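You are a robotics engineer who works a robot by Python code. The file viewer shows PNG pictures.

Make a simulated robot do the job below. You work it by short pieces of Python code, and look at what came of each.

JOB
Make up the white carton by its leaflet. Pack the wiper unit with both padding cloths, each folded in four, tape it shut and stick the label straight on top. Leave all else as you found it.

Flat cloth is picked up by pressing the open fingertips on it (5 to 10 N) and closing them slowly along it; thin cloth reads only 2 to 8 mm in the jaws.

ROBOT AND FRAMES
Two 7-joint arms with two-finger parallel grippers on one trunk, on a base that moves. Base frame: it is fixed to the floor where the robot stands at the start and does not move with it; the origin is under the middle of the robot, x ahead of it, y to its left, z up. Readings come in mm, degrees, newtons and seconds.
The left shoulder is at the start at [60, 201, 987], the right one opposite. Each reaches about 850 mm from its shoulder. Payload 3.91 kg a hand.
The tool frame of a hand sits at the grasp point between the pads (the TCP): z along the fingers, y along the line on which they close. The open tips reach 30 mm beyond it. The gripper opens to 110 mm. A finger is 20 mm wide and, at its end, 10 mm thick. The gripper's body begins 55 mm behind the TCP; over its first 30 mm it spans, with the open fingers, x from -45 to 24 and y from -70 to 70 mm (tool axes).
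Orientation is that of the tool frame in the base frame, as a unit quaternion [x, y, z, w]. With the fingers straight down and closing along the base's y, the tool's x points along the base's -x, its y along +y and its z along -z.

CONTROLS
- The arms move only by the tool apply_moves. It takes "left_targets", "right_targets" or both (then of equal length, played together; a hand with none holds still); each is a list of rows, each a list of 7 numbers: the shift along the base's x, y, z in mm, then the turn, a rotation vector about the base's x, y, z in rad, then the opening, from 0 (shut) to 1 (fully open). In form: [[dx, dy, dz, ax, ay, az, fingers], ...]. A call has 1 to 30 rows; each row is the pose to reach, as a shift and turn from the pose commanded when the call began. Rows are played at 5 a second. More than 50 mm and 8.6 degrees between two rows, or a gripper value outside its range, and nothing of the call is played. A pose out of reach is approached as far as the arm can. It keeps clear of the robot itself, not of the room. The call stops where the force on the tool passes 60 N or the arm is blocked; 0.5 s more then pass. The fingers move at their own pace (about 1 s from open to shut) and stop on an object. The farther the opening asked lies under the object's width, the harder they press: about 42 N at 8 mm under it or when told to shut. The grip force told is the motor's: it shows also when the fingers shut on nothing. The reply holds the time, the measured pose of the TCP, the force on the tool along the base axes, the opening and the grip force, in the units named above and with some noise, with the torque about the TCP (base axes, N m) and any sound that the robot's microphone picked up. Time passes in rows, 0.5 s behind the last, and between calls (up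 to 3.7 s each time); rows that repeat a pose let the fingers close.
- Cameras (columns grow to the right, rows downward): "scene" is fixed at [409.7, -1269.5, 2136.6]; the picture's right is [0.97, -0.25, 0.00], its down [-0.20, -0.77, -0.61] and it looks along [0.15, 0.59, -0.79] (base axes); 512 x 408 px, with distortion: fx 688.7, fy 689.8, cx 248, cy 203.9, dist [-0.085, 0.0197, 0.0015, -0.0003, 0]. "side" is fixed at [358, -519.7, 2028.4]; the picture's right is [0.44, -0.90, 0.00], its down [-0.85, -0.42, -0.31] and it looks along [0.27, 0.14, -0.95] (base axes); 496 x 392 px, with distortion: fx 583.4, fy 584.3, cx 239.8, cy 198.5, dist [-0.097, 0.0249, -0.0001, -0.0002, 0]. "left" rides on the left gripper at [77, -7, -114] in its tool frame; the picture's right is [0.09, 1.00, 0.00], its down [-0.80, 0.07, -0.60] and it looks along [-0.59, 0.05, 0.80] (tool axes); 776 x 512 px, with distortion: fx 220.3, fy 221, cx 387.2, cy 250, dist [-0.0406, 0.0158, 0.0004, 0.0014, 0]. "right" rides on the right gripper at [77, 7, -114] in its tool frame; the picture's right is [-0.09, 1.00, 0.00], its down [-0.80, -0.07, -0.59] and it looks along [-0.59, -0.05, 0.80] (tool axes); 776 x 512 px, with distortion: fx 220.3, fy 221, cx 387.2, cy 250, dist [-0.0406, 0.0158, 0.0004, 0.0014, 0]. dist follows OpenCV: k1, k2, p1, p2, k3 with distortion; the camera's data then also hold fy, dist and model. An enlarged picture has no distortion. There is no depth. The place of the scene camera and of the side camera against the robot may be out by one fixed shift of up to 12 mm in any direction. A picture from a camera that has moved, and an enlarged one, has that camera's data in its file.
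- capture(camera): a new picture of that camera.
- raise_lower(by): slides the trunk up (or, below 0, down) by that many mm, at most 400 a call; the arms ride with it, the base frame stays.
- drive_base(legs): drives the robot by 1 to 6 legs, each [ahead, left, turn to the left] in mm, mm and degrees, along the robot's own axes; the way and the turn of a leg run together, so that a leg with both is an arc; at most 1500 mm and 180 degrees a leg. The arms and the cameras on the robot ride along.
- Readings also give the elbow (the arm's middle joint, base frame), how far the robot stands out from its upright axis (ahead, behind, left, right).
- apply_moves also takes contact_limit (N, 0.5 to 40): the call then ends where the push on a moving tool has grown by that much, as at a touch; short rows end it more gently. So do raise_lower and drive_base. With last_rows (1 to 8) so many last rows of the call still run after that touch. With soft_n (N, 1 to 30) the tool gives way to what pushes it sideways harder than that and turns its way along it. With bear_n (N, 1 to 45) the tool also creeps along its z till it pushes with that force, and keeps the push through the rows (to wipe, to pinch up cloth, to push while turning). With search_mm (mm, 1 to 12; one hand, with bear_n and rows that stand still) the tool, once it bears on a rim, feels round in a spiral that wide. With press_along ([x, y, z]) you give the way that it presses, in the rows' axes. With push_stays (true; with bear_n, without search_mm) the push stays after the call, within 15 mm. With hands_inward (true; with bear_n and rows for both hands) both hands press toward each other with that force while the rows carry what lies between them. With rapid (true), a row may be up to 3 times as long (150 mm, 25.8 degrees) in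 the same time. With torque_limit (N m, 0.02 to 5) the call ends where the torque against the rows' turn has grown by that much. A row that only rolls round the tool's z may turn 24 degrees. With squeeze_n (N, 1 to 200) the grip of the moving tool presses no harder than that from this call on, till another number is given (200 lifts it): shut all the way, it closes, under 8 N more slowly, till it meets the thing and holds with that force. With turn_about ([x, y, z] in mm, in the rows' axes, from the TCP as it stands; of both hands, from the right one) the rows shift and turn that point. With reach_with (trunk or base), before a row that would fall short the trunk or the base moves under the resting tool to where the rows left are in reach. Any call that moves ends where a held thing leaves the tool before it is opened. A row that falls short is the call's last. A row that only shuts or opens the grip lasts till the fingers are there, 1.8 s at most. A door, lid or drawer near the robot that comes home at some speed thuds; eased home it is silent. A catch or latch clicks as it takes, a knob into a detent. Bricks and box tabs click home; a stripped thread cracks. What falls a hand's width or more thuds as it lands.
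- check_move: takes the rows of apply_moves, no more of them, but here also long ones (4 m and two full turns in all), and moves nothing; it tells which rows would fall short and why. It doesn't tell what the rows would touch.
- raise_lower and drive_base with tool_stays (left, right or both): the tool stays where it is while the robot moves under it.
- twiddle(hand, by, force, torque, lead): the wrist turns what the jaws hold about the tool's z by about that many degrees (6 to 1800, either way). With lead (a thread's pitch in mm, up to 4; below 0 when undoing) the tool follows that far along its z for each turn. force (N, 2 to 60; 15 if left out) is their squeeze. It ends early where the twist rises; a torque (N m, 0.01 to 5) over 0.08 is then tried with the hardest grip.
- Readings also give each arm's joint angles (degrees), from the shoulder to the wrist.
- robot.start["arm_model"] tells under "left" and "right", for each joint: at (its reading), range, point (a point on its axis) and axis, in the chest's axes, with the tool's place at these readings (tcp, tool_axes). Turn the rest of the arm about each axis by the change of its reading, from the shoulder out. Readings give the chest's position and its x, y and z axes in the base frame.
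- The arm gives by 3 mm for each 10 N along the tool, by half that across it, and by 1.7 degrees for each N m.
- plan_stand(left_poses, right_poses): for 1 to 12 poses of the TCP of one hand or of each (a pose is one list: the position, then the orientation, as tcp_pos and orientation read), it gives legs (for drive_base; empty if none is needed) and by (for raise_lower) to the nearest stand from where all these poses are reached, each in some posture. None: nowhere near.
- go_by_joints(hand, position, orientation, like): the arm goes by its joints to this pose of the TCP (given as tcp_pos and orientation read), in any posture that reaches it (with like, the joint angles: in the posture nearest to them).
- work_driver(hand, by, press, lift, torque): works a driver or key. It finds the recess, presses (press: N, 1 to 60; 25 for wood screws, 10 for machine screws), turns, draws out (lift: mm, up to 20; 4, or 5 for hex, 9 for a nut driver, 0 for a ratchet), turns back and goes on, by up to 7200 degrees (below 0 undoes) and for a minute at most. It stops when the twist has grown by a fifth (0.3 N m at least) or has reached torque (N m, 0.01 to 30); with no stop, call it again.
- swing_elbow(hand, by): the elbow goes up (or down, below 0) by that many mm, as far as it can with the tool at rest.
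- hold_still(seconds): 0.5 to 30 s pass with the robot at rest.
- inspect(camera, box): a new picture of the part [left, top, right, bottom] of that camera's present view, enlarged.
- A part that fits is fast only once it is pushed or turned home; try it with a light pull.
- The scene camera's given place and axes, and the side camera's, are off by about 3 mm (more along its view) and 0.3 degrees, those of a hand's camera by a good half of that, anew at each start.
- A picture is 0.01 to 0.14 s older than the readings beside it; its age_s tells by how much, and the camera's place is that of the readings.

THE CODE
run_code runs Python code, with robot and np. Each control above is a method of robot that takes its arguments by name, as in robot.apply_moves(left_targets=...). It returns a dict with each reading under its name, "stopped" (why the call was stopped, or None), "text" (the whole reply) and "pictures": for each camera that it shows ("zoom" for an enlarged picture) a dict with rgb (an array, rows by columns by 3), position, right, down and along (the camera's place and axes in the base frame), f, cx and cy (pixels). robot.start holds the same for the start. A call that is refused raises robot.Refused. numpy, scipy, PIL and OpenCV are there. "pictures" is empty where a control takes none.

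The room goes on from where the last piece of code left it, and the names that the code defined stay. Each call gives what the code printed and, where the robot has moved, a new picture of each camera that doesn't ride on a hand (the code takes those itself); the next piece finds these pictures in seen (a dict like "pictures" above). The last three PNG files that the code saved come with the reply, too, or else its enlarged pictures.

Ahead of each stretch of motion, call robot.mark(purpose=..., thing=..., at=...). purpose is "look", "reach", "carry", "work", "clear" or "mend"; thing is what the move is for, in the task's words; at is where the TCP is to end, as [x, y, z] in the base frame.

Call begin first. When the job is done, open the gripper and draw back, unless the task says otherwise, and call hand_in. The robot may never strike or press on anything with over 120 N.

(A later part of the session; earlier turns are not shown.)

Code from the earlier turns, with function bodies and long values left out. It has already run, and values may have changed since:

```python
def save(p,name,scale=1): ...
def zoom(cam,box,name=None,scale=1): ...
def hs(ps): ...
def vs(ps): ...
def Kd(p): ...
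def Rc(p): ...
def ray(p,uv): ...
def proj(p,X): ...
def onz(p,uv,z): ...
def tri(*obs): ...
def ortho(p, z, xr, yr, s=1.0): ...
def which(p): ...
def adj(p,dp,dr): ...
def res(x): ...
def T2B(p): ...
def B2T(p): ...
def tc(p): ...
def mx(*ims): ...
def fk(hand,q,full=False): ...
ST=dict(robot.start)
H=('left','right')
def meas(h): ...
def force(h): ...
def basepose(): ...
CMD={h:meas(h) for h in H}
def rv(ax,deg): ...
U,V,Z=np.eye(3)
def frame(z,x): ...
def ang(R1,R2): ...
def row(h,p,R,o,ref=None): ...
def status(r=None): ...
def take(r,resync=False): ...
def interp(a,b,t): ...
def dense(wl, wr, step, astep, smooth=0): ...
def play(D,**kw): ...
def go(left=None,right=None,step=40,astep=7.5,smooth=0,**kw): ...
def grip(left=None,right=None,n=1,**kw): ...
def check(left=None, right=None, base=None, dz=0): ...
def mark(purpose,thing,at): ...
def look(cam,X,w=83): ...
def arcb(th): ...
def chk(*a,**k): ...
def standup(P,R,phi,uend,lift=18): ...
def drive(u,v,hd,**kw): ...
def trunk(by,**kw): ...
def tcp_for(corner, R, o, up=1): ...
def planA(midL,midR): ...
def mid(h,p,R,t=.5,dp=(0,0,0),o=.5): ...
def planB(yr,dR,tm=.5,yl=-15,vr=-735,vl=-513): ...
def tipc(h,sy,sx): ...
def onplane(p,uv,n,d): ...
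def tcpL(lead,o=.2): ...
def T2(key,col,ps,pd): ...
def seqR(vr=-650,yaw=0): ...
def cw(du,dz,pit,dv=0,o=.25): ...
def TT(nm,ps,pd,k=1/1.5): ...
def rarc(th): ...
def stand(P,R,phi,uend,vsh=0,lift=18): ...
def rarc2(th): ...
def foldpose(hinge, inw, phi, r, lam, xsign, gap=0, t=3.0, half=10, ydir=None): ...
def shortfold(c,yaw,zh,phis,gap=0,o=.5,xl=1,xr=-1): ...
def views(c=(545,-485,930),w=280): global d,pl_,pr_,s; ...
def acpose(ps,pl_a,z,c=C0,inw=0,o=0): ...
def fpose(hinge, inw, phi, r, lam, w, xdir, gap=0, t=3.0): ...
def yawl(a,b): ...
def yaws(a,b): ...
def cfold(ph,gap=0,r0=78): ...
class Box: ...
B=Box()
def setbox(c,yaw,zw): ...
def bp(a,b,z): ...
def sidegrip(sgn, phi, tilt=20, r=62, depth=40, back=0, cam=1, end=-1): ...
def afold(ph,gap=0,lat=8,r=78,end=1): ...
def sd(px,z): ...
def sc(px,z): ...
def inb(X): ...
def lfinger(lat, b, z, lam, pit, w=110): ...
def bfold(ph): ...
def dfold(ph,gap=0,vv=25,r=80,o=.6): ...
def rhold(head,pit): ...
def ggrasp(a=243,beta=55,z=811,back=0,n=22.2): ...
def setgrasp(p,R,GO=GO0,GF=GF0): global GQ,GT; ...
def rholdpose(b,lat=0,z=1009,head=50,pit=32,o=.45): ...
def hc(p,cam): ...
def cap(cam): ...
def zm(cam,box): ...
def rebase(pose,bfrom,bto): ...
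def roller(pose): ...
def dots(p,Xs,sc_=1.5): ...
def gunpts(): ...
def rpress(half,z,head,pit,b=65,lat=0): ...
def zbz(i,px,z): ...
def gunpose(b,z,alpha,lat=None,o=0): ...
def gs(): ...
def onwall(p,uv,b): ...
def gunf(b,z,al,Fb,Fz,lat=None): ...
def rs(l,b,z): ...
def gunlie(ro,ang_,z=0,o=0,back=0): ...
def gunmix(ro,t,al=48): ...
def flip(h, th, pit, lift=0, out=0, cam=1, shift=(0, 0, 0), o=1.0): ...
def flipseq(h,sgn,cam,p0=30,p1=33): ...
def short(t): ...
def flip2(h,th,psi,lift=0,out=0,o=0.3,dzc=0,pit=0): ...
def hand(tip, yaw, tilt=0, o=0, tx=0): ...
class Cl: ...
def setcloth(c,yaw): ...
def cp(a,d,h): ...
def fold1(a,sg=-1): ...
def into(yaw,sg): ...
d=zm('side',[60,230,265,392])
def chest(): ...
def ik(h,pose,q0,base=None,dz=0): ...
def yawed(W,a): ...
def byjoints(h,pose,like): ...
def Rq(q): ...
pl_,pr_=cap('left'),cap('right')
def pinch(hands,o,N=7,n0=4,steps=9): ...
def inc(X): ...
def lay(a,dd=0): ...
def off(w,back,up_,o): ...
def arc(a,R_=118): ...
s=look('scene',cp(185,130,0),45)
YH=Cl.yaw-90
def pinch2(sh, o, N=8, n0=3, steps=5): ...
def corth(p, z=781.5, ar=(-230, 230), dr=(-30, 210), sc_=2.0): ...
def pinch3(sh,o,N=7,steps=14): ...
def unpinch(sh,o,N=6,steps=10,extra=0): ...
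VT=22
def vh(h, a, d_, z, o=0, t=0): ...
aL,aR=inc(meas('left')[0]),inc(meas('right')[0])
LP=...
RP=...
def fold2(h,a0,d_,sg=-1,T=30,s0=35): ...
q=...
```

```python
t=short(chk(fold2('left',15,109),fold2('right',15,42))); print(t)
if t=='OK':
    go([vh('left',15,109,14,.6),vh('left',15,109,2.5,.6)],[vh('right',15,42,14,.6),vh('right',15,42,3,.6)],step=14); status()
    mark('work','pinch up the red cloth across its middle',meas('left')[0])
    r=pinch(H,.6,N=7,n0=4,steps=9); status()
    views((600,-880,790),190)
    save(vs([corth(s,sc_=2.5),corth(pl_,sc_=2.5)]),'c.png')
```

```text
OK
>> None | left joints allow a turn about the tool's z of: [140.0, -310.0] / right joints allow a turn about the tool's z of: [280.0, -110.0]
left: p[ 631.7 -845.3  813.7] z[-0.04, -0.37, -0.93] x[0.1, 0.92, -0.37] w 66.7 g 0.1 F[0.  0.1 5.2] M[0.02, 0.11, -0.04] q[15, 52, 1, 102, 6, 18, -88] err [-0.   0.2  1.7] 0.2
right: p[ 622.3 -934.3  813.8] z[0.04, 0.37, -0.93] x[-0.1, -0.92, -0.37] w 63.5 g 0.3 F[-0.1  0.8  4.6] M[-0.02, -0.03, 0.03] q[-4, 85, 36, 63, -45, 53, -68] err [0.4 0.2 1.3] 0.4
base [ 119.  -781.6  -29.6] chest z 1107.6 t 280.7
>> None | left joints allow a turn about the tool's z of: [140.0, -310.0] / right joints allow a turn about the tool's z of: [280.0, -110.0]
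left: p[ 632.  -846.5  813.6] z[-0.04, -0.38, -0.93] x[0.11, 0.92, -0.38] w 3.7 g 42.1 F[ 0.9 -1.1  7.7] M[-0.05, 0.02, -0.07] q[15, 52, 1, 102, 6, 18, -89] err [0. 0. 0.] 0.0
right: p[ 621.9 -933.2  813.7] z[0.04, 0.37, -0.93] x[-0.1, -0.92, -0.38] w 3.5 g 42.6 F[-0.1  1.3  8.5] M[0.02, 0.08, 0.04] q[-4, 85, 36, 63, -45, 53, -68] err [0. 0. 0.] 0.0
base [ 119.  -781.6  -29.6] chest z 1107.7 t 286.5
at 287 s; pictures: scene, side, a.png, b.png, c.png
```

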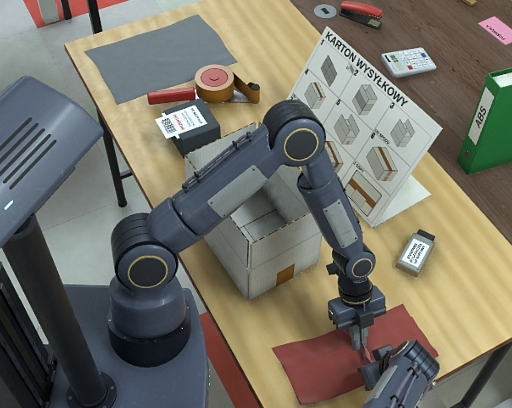

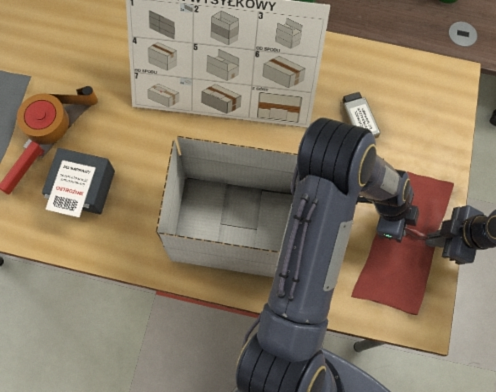

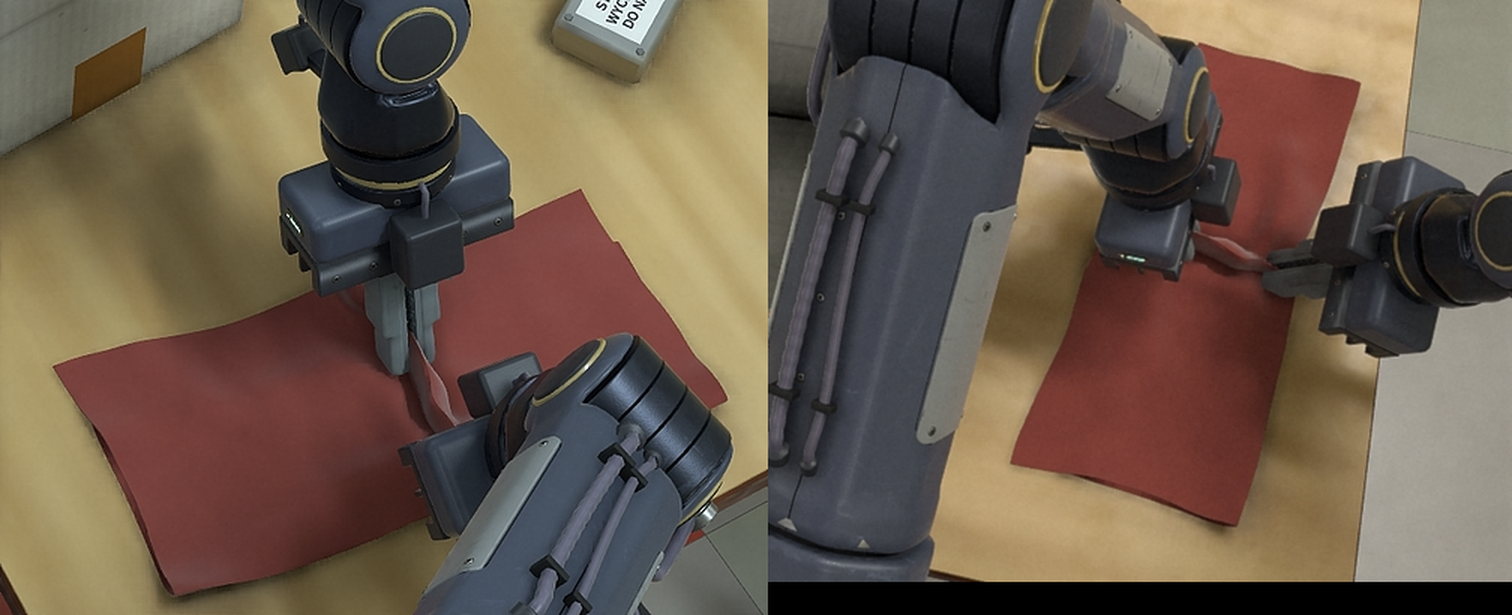

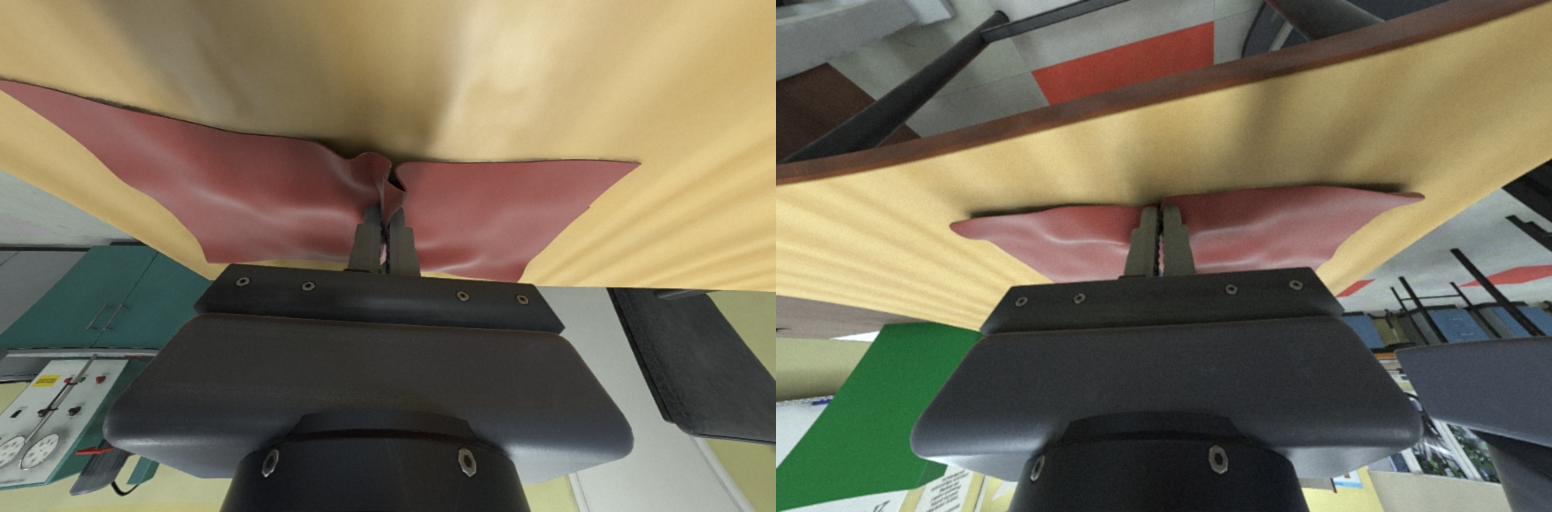

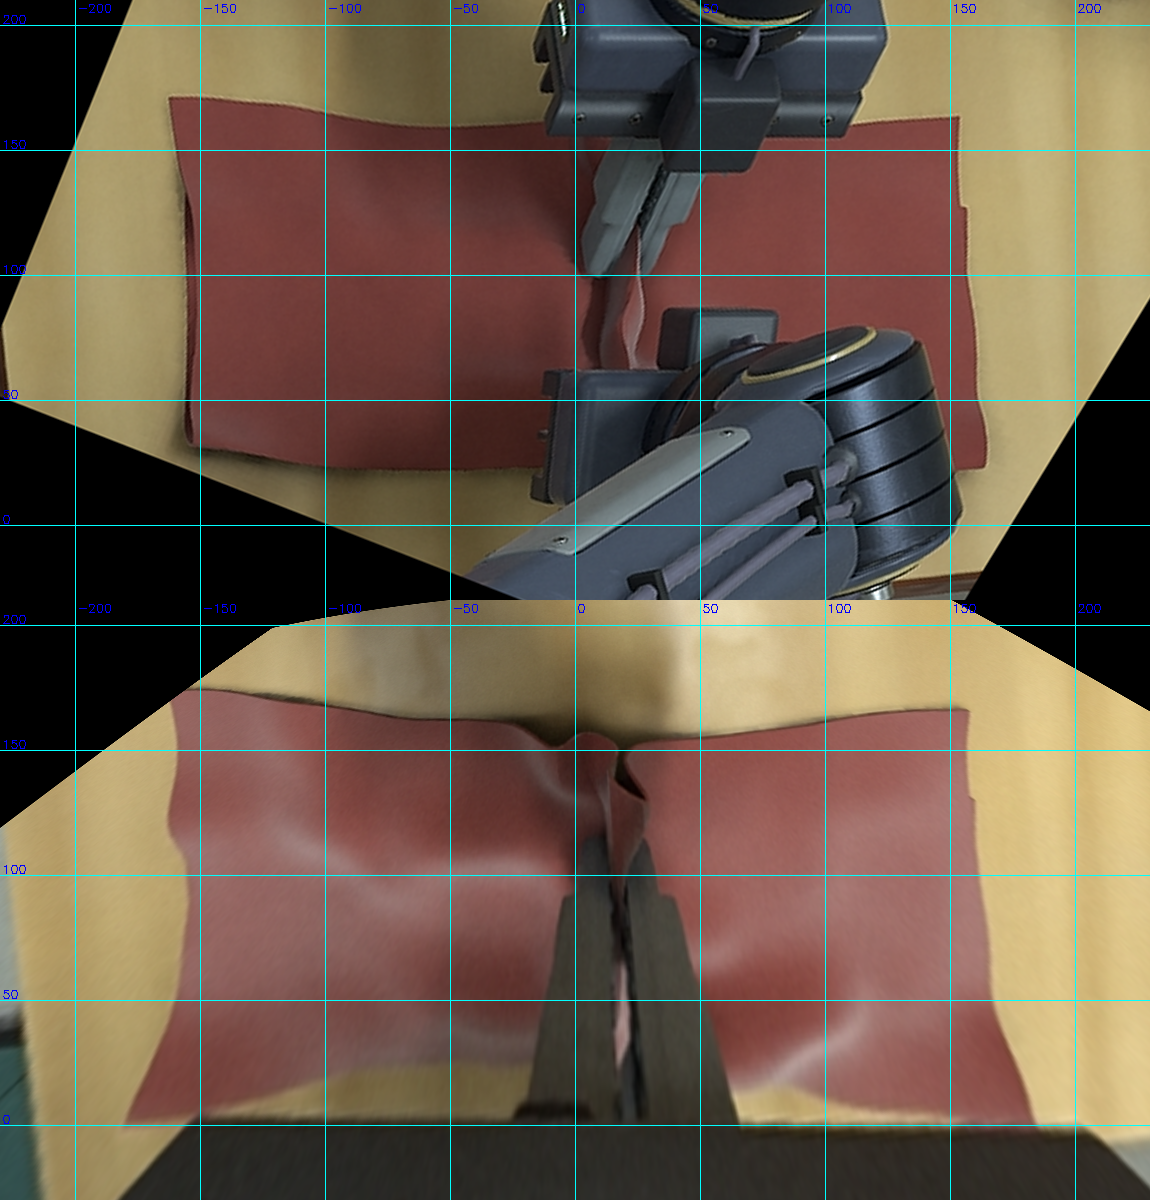

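```python
z1=look('side',cp(15,75,10),42); z2=zm('left',[335,140,445,230]); save(hs([z1,z2]),'c.png',1.2)
for h in H: CMD[h]=(meas(h)[0]-0.42*force(h)[2]*Z,meas(h)[1])
mark('work','fold the red cloth crosswise',vh('left',-125,109,20)[0])
FL,FR=fold2('left',15,109,-1,30,40),fold2('right',15,42,-1,30,40)
go(FL[1:3],FR[1:3],step=18,smooth=1); status()
views((630,-880,870),190)
```

```text
>> None | left joints allow a turn about the tool's z of: [140.0, -290.0] / right joints allow a turn about the tool's z of: [260.0, -110.0]
left: p[ 671.5 -849.  1005.3] z[-0.04, -0.37, -0.93] x[0.1, 0.92, -0.37] w 3.7 g 42.1 F[-0.2 -2.  -0.5] M[-0.02, 0.03, -0.07] q[5, 31, -2, 94, 3, 47, -77] err [-0.   0.9  0.8] 0.4
right: p[ 661.5 -937.7 1005.1] z[0.04, 0.37, -0.93] x[-0.11, -0.92, -0.37] w 3.5 g 42.0 F[0.4 2.5 0.3] M[0.05, -0.03, 0.02] q[-13, 72, 41, 50, -36, 76, -68] err [-0.1  1.1  0.6] 0.3
base [ 119.  -781.7  -29.6] chest z 1107.6 t 289.3
at 293 s; pictures: scene, side, c.png, a.png, b.png
```

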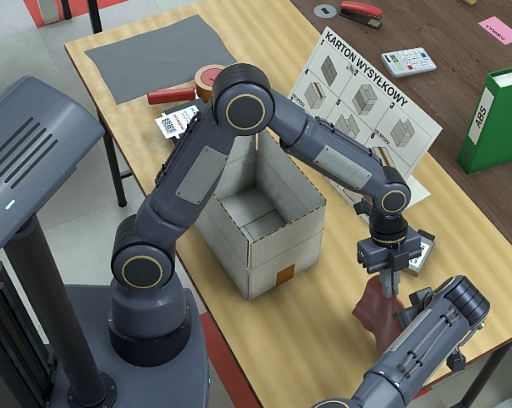

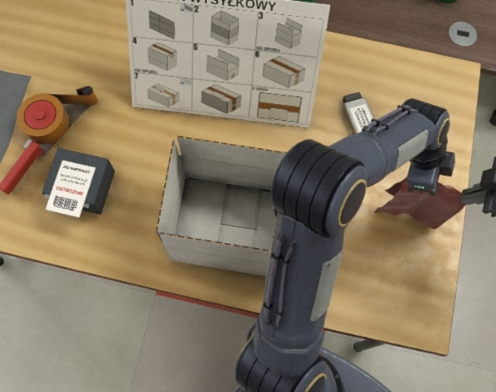

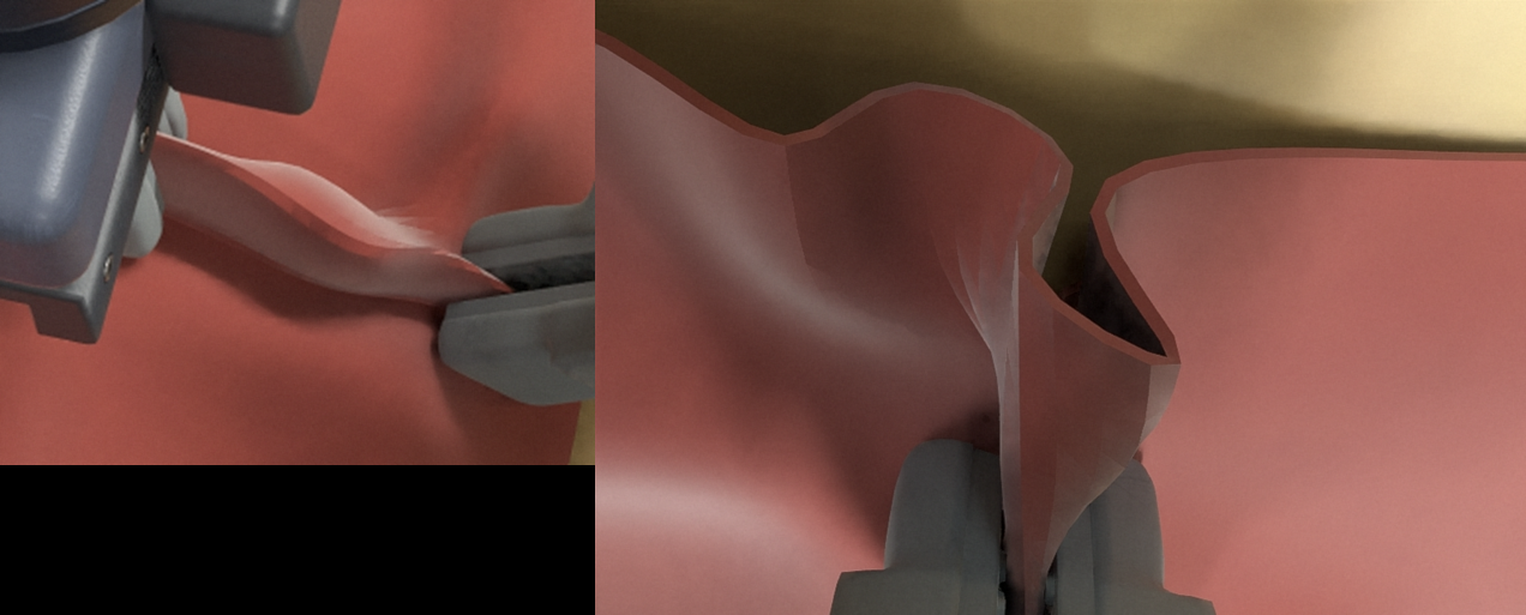

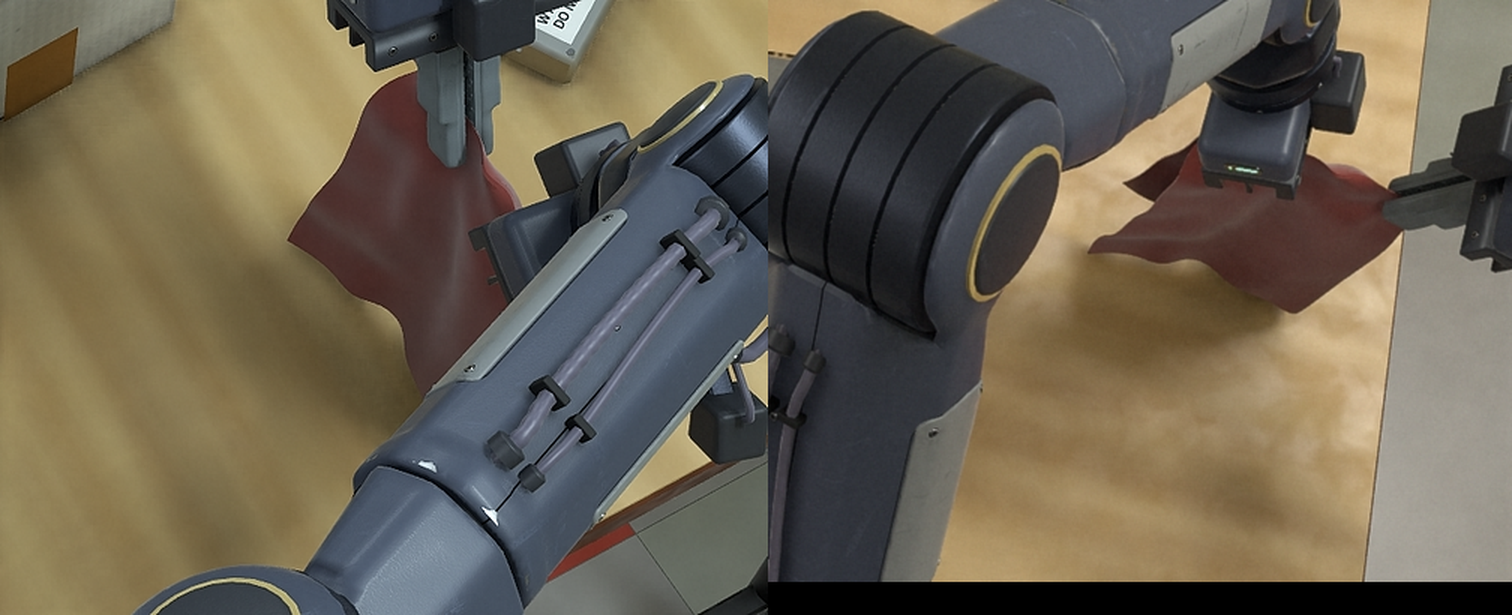

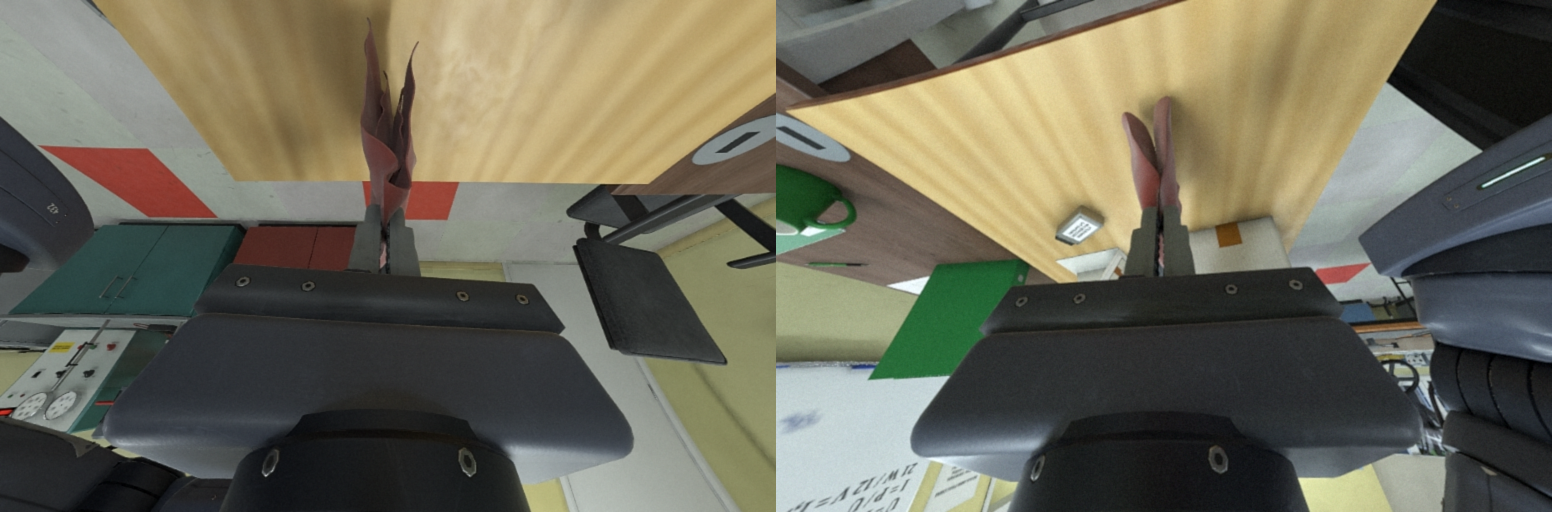

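```python
def lay2(h,d_): return [vh(h,a,d_,z_,0,t_) for a,z_,t_ in ((35,160,6),(-20,103,15),(-75,52,24),(-120,22,29),(-137,15,30))]
WL,WR=lay2('left',108),lay2('right',43)
EL=[off(WL[-1],0,3,.2),off(WL[-1],0,3,.2),off(WL[-1],50,5,.3)]; ER=[off(WR[-1],0,3,.2),off(WR[-1],0,3,.2),off(WR[-1],50,5,.3)]
t=short(chk(WL+EL,WR+ER)); print(t)
if t=='OK':
    go(WL,WR,step=18,astep=4,smooth=1); status()
    views((560,-870,800),190)
```

```text
left: row 8 (row 8: joint 4 at its end; short by 12.0 mm and 0.0 degrees; the last pose is in reach with the t
at 293 s; pictures: scene, side
```

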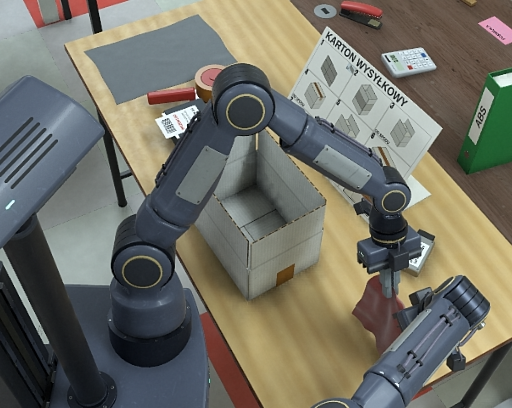

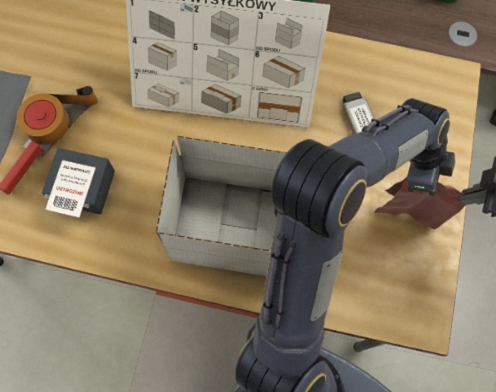

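```python
def lay2(h,d_): return [vh(h,a,d_,z_,0,t_) for a,z_,t_ in ((48,172,4),(-8,108,12),(-62,56,19),(-108,24,23),(-126,15,24))]
WL,WR=lay2('left',108),lay2('right',43)
EL=[off(WL[-1],0,3,.2),off(WL[-1],0,3,.2),off(WL[-1],35,12,.3)]; ER=[off(WR[-1],0,3,.2),off(WR[-1],0,3,.2),off(WR[-1],35,12,.3)]
t=short(chk(WL+EL,WR+ER)); print(t)
if t=='OK':
    go(WL,WR,step=18,astep=4,smooth=1); status()
    views((560,-870,800),190)
```

```text
OK
>> None | left joints allow a turn about the tool's z of: [110.0, -270.0] / right joints allow a turn about the tool's z of: [360.0, -160.0]
left: p[ 480.1 -829.4  822.7] z[0.33, -0.41, -0.85] x[0.25, 0.91, -0.34] w 3.7 g 42.3 F[ 0.4 -0.7  1.2] M[0.03, 0.11, -0.04] q[2, 57, -3, 142, 2, -49, -82] err [-0.1  0.3  0.6] 0.4
right: p[ 470.9 -916.6  822.3] z[0.41, 0.33, -0.85] x[0.04, -0.94, -0.34] w 3.5 g 42.4 F[0.6 0.7 0.3] M[0.02, 0.1, 0.07] q[-41, 66, -20, 118, -48, -26, -37] err [0.4 0.1 0.2] 0.7
base [ 119.  -781.7  -29.6] chest z 1107.6 t 296.0
at 296 s; pictures: scene, side, a.png, b.png
```

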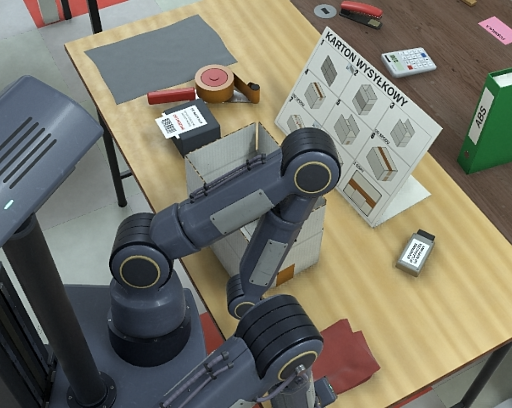

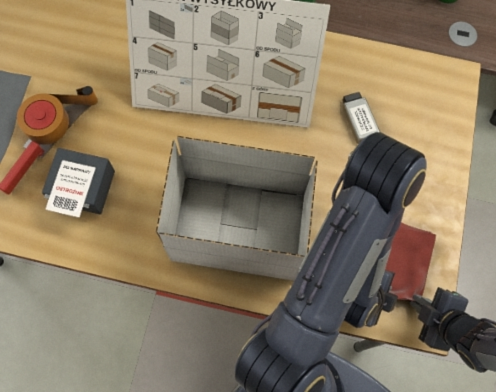

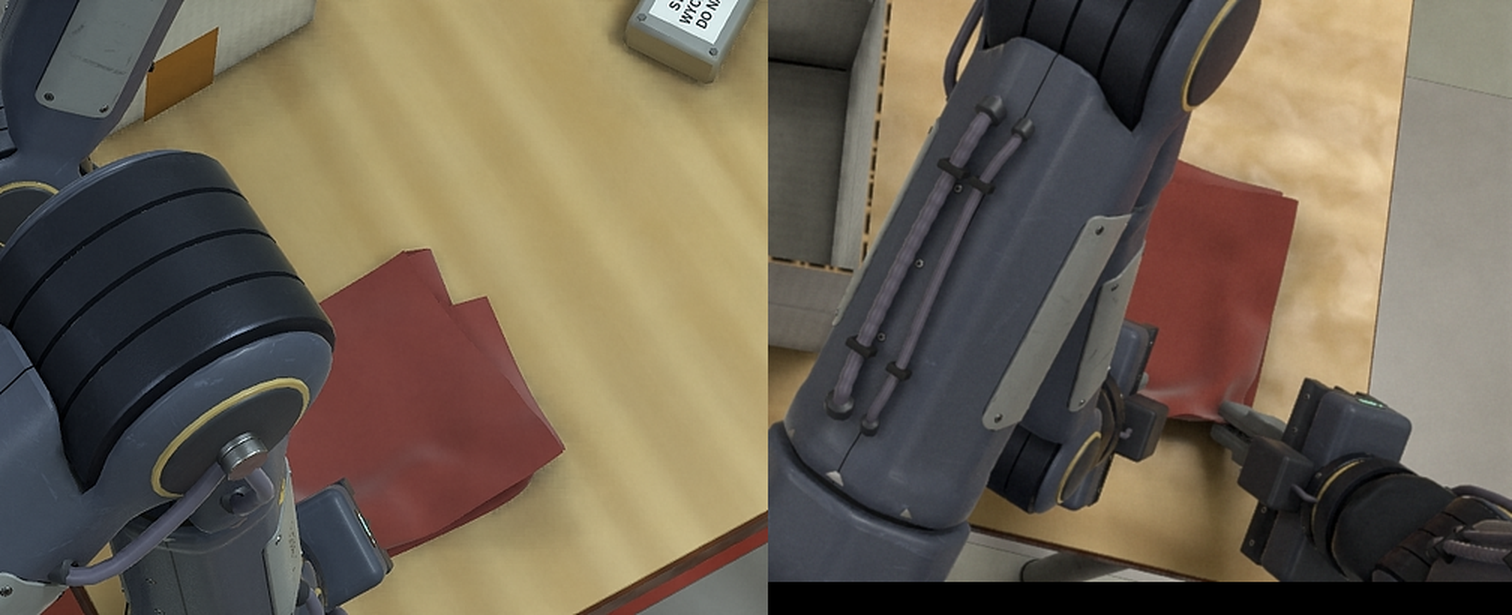

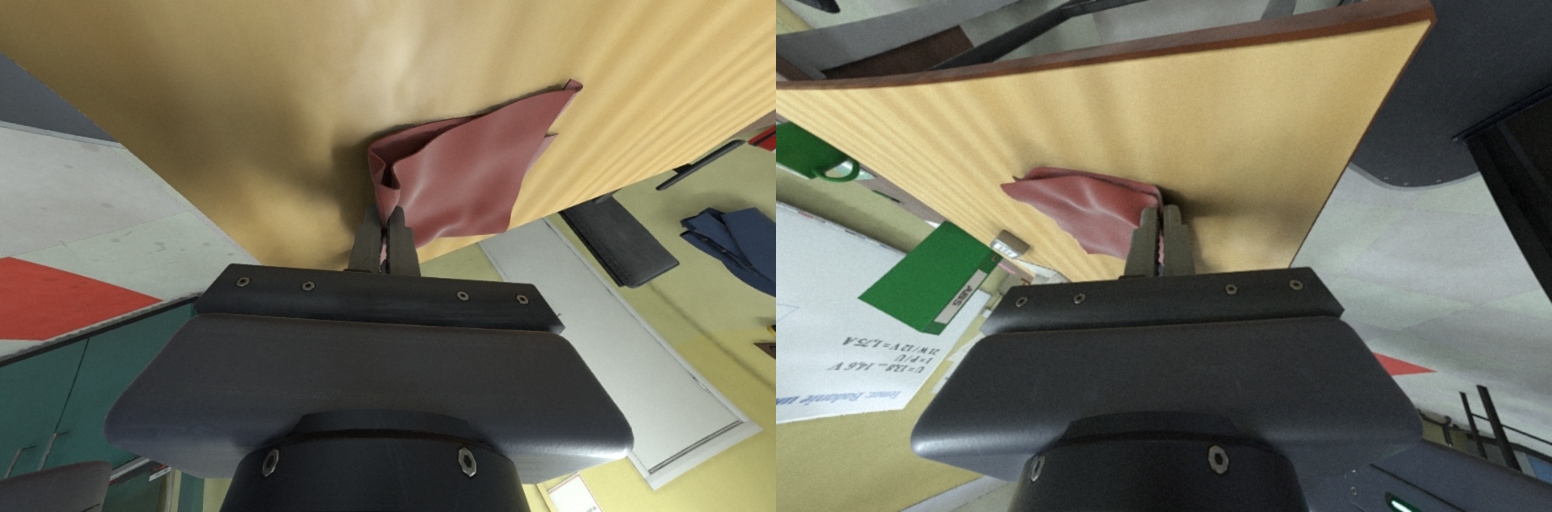

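```python
mark('clear','red padding cloth',hand(cp(-100,90,70),0)[0])
go(EL[:2],ER[:2],step=25)
LP=[EL[2],hand(cp(-115,100,75),YH,0,.5,8),hand(cp(-100,90,65),YH,0,.6)]
RP=[ER[2],hand(cp(-150,-20,90),YH+170,0,.5,15),hand(cp(-150,-90,130),YH+150,0,.6,5)]
t=short(chk(LP,RP)); print(t)
if t=='OK': go(LP,RP,step=30,smooth=2); status()
views((560,-870,800),190)
save(vs([corth(s,784,sc_=2.5),corth(pl_,784,sc_=2.5)]),'c.png')
```

```text
>> None | left joints allow a turn about the tool's z of: [120.0, -280.0] / right joints allow a turn about the tool's z of: [360.0, -160.0]
OK
>> None | left joints allow a turn about the tool's z of: [170.0, -280.0] / right joints allow a turn about the tool's z of: [270.0, -160.0]
left: p[ 513.6 -861.6  875.3] z[-0.0, 0.0, -1.0] x[0.11, 0.99, 0.0] w 65.8 g 0.1 F[-0.1 -0.2  0.3] M[0.02, -0.03, -0.01] q[-42, 52, -39, 118, 25, 25, -76] err [-0.4  1.2  0.8] 0.3
right: p[  443.1 -1038.5   939.5] z[0.05, 0.07, -1.0] x[-0.6, -0.8, -0.08] w 66.5 g 0.1 F[0.  0.2 0. ] M[-0.01, -0.01, 0.01] q[-2, 42, 24, 110, -45, 45, -26] err [ 0.1 -0.1  0.1] 0.4
base [ 119.  -781.7  -29.6] chest z 1107.6 t 299.7
at 300 s; pictures: scene, side, a.png, b.png, c.png
```

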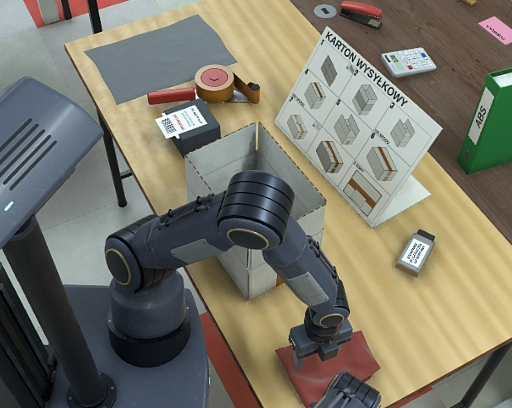

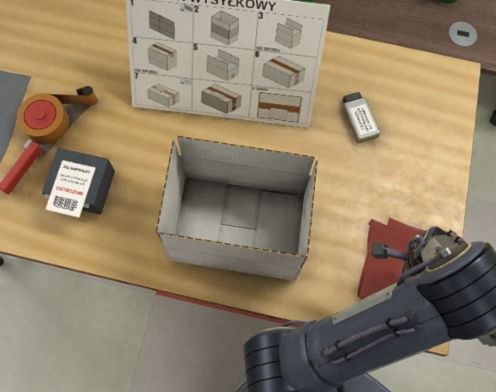

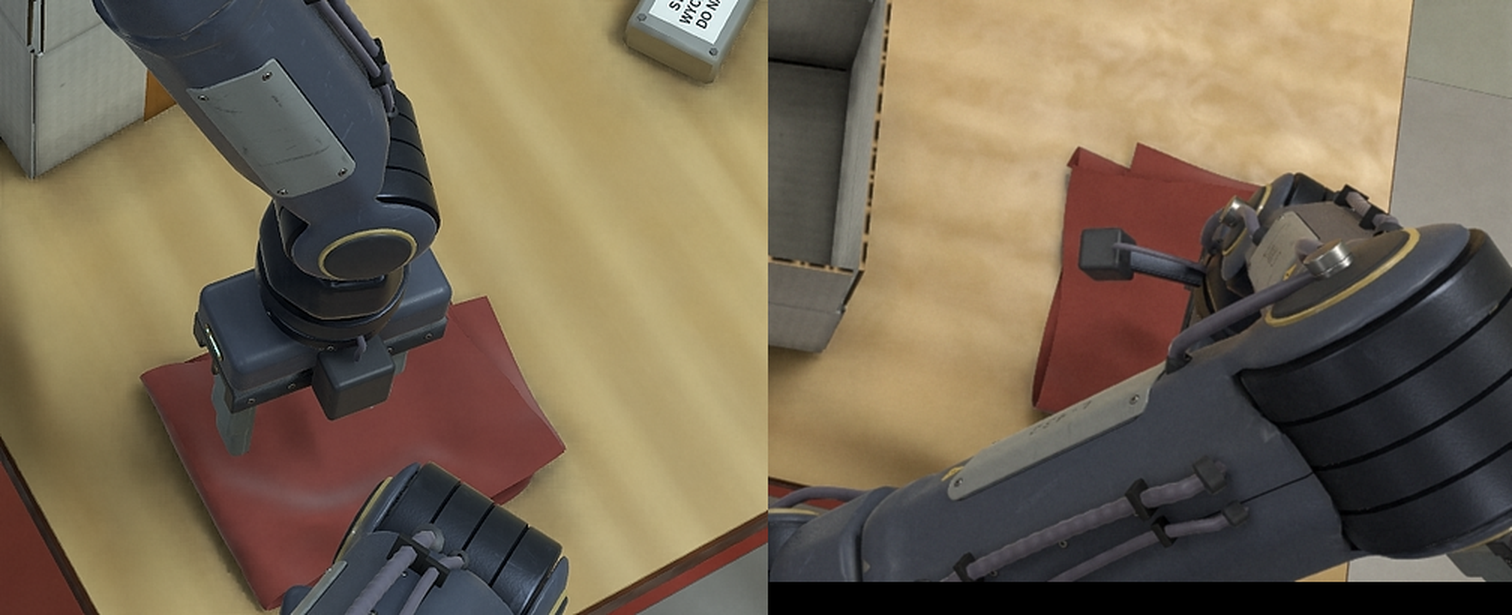

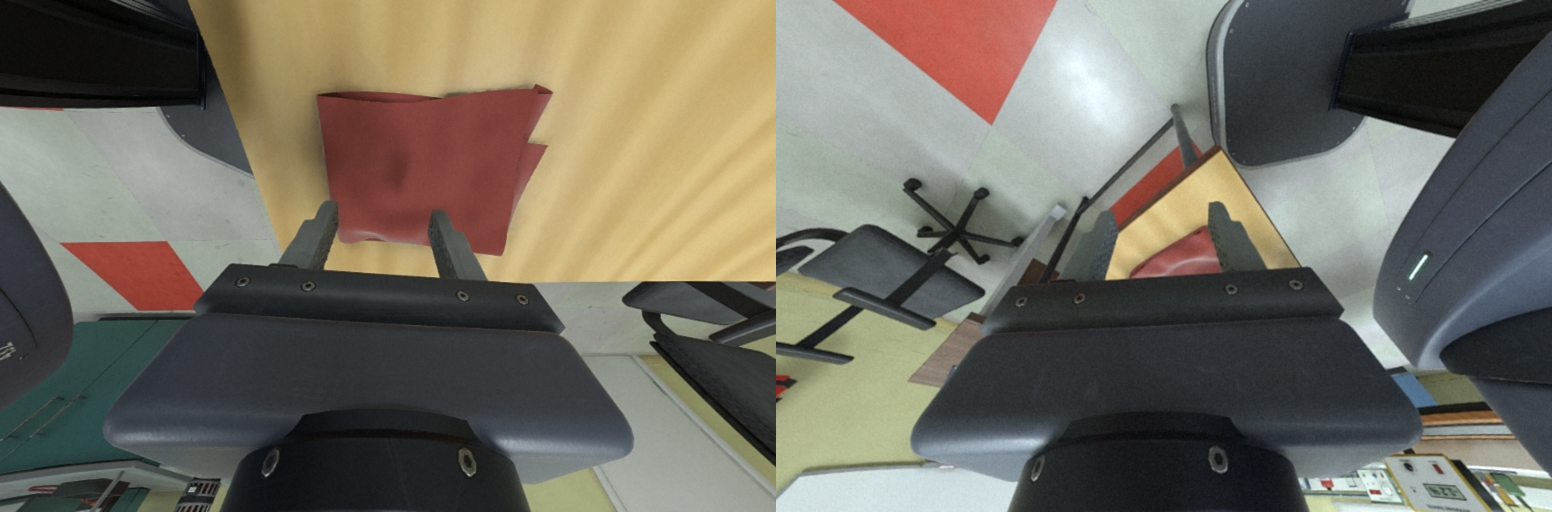

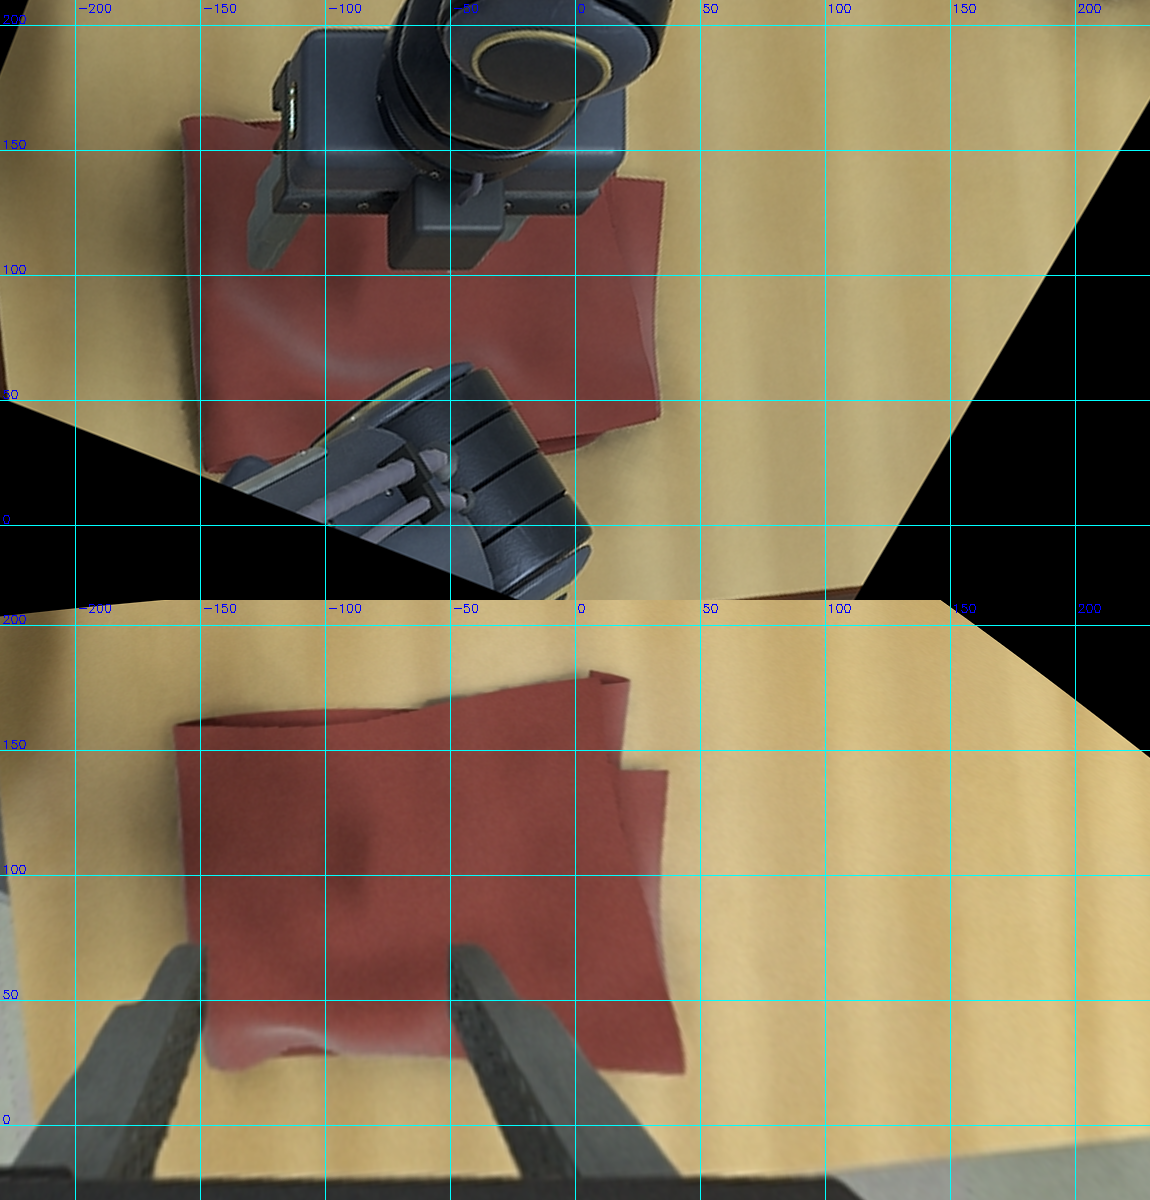

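```python
pT,RT_=meas('left')
def intool(X): return np.round(RT_.T@(X-pT),1)
for z_ in (990,1005): print('cam',[intool(sd(px,z_)) for px in ((1080,232),(1078,268),(1128,228),(1130,272))])
for z_ in (975,990): print('cube',[intool(sc(px,z_)) for px in ((312,366),(343,392),(393,370))],'body',[intool(sc(px,z_-8)) for px in ((201,292),(232,372),(448,285))])
YP=YH+4
def boxin(b,z_,t=0,o=0,lat=15): return hand(bp(lat,b,z_),B.yaw,t,o)
ZF=786.0
WB=[hand(cp(-103,88,60),YP),hand(cp(-103,100,200),YP+25),hand((520,-760,1170),YP+60),boxin(30,1170,0),boxin(45,1060,0),boxin(92,930,16),boxin(60,872,13),boxin(20,825,7),boxin(-17,ZF+12,0),boxin(-49,ZF+6,0,.6),boxin(-40,1050,0,.6)]
print(short(chk([hand(cp(-103,88,5),YP,0,.6)]+WB,None)))
```

```text
cam [array([  98. ,    1.8, -114.5]), array([  93.7,  -17.9, -114.5]), array([  73.8,   12.6, -114.6]), array([  66.5,  -10.8, -114.5])]
cam [array([ 100.1,   -2.8, -129.5]), array([  95.9,  -22.2, -129.4]), array([  76.3,    7.9, -129.6]), array([  69.1,  -15.2, -129.5])]
cube [array([-34.8, -22.9, -99.7]), array([-51.6, -15.2, -99.7]), array([-50. ,  10.7, -99.8])] body [array([ 21.6, -53.2, -91.4]), array([-20.9, -56.2, -91.5]), array([-17.2,  56.2, -92. ])]
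cube [array([ -40.9,  -27.2, -114.7]), array([ -57.4,  -19.6, -114.7]), array([ -55.9,    6. , -114.8])] body [array([  14.8,  -57.1, -106.4]), array([ -27.1,  -60. , -106.5]), array([ -23.5,   51. , -107. ])]
OK
at 300 s; pictures: scene, side
```

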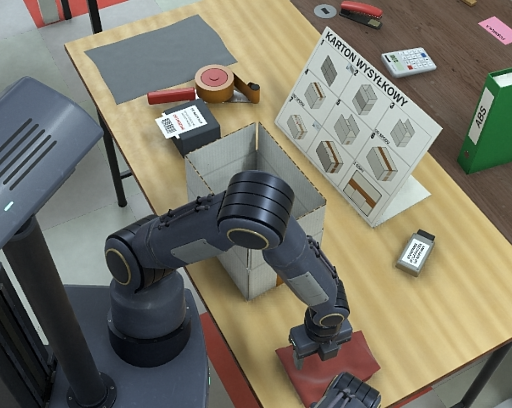

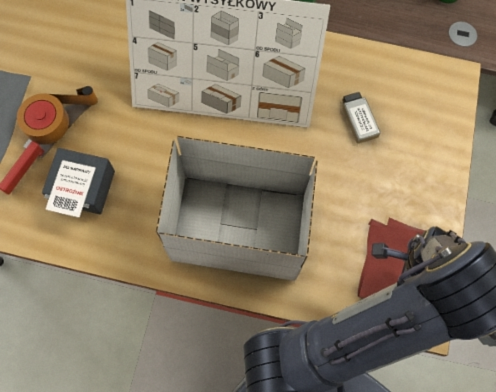

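```python
mark('reach','folded red cloth',hand(cp(-103,88,5),0)[0])
go([hand(cp(-103,88,20),YP,0,.6),hand(cp(-103,88,4),YP,0,.6)],step=16); status()
r=pinch(['left'],.6,N=8,n0=4,steps=9); status()
views((520,-870,800),140)
```

```text
>> None | left joints allow a turn about the tool's z of: [180.0, -280.0]
left: p[ 510.4 -863.3  814.1] z[-0.0, 0.01, -1.0] x[0.04, 1.0, 0.01] w 65.5 g 0.0 F[ 0.8 -0.3  2.8] M[0.02, -0.04, 0.0] q[-34, 60, -31, 116, 29, 16, -75] err [-0.5  1.3  0.6] 0.7
right: p[  442.9 -1038.6   939.5] z[0.05, 0.07, -1.0] x[-0.6, -0.8, -0.08] w 66.5 g 0.0 F[ 0.1  0.2 -0.1] M[0.0, 0.0, 0.01] q[-2, 42, 24, 110, -45, 45, -26] err [-0.1 -0.2  0.1] 0.4
base [ 119.  -781.6  -29.6] chest z 1107.7 t 301.0
>> None | left joints allow a turn about the tool's z of: [180.0, -280.0]
left: p[ 510.8 -863.8  813.5] z[-0.0, 0.0, -1.0] x[0.03, 1.0, 0.0] w 9.2 g 41.2 F[0.  0.2 8.4] M[-0.03, -0.03, 0.04] q[-33, 60, -31, 116, 29, 15, -75] err [0. 0. 0.] 0.0
right: p[  442.7 -1038.7   939.6] z[0.05, 0.07, -1.0] x[-0.6, -0.8, -0.08] w 66.5 g 0.0 F[0.  0.1 0.3] M[-0.0, -0.02, 0.01] q[-2, 42, 24, 110, -45, 45, -26] err [0. 0. 0.] 0.0
base [ 119.  -781.7  -29.6] chest z 1107.6 t 306.8
at 307 s; pictures: scene, side, a.png, b.png
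```

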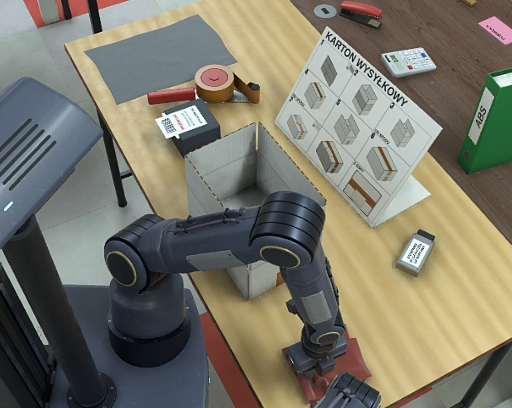

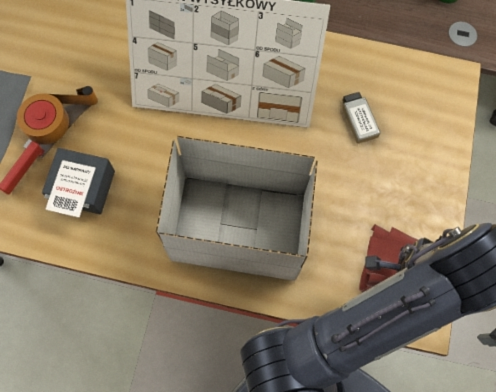

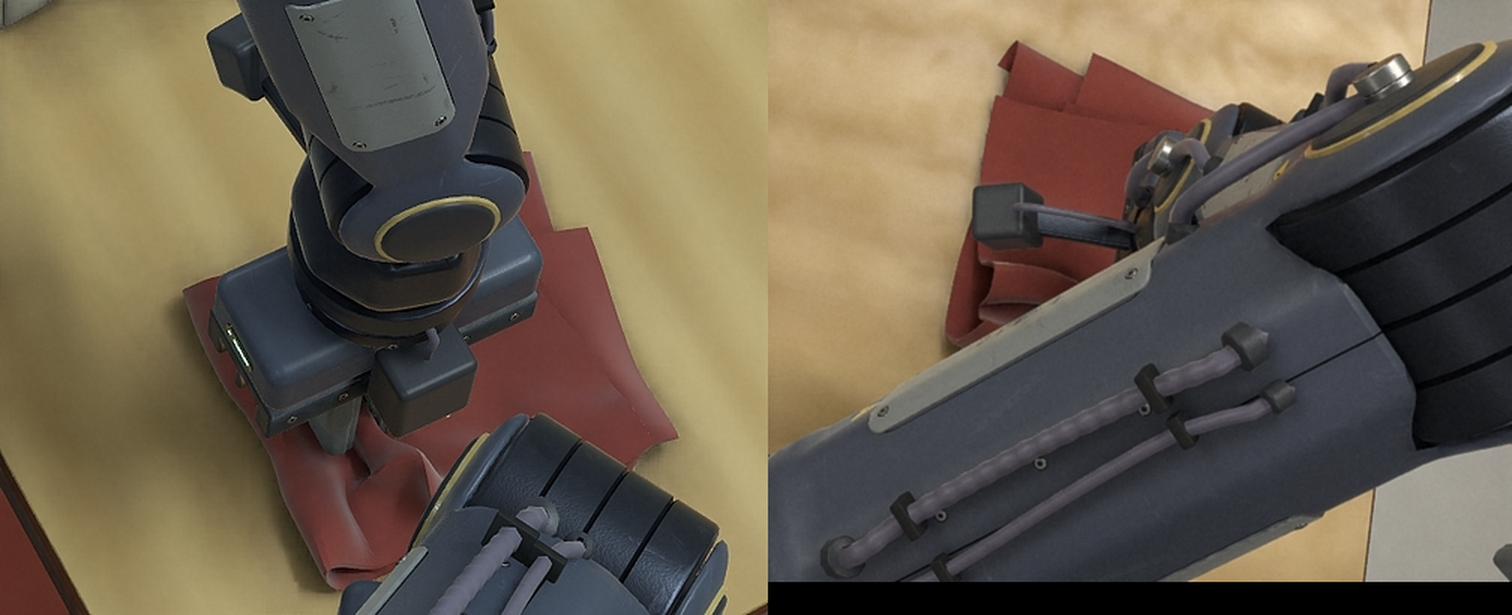

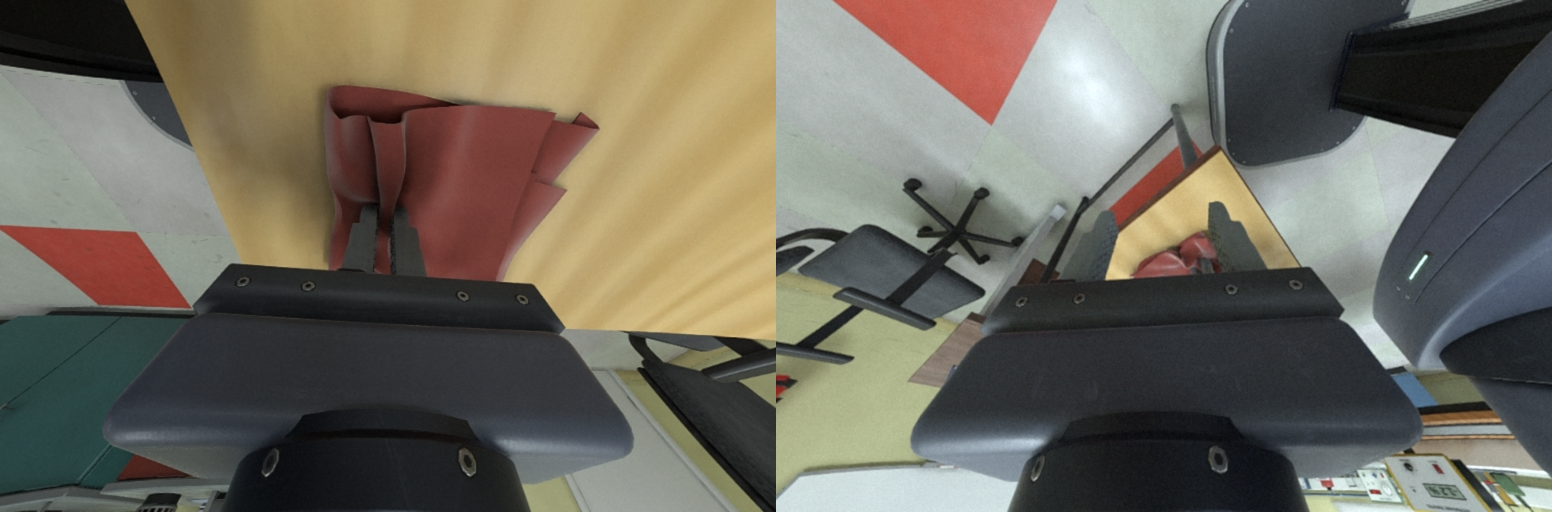

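```python
z2=zm('left',[300,60,620,270]); save(z2,'a.png',1.7)
print([inc(onz(pl_,px,784)) for px in ((555,112),(599,128),(567,188),(330,88))])
save(vs([corth(s,784,ar=(-200,80),dr=(0,200),sc_=2.5),corth(d,784,ar=(-200,80),dr=(0,200),sc_=2.5)]),'c.png')
```

```text
[array([-17.8, 170.8,   4.5]), array([ 12.6, 167.9,   4.5]), array([ 17.3, 131.9,   4.5]), array([-143.8,  160.4,    4.5])]
at 307 s; pictures: a.png, c.png
```

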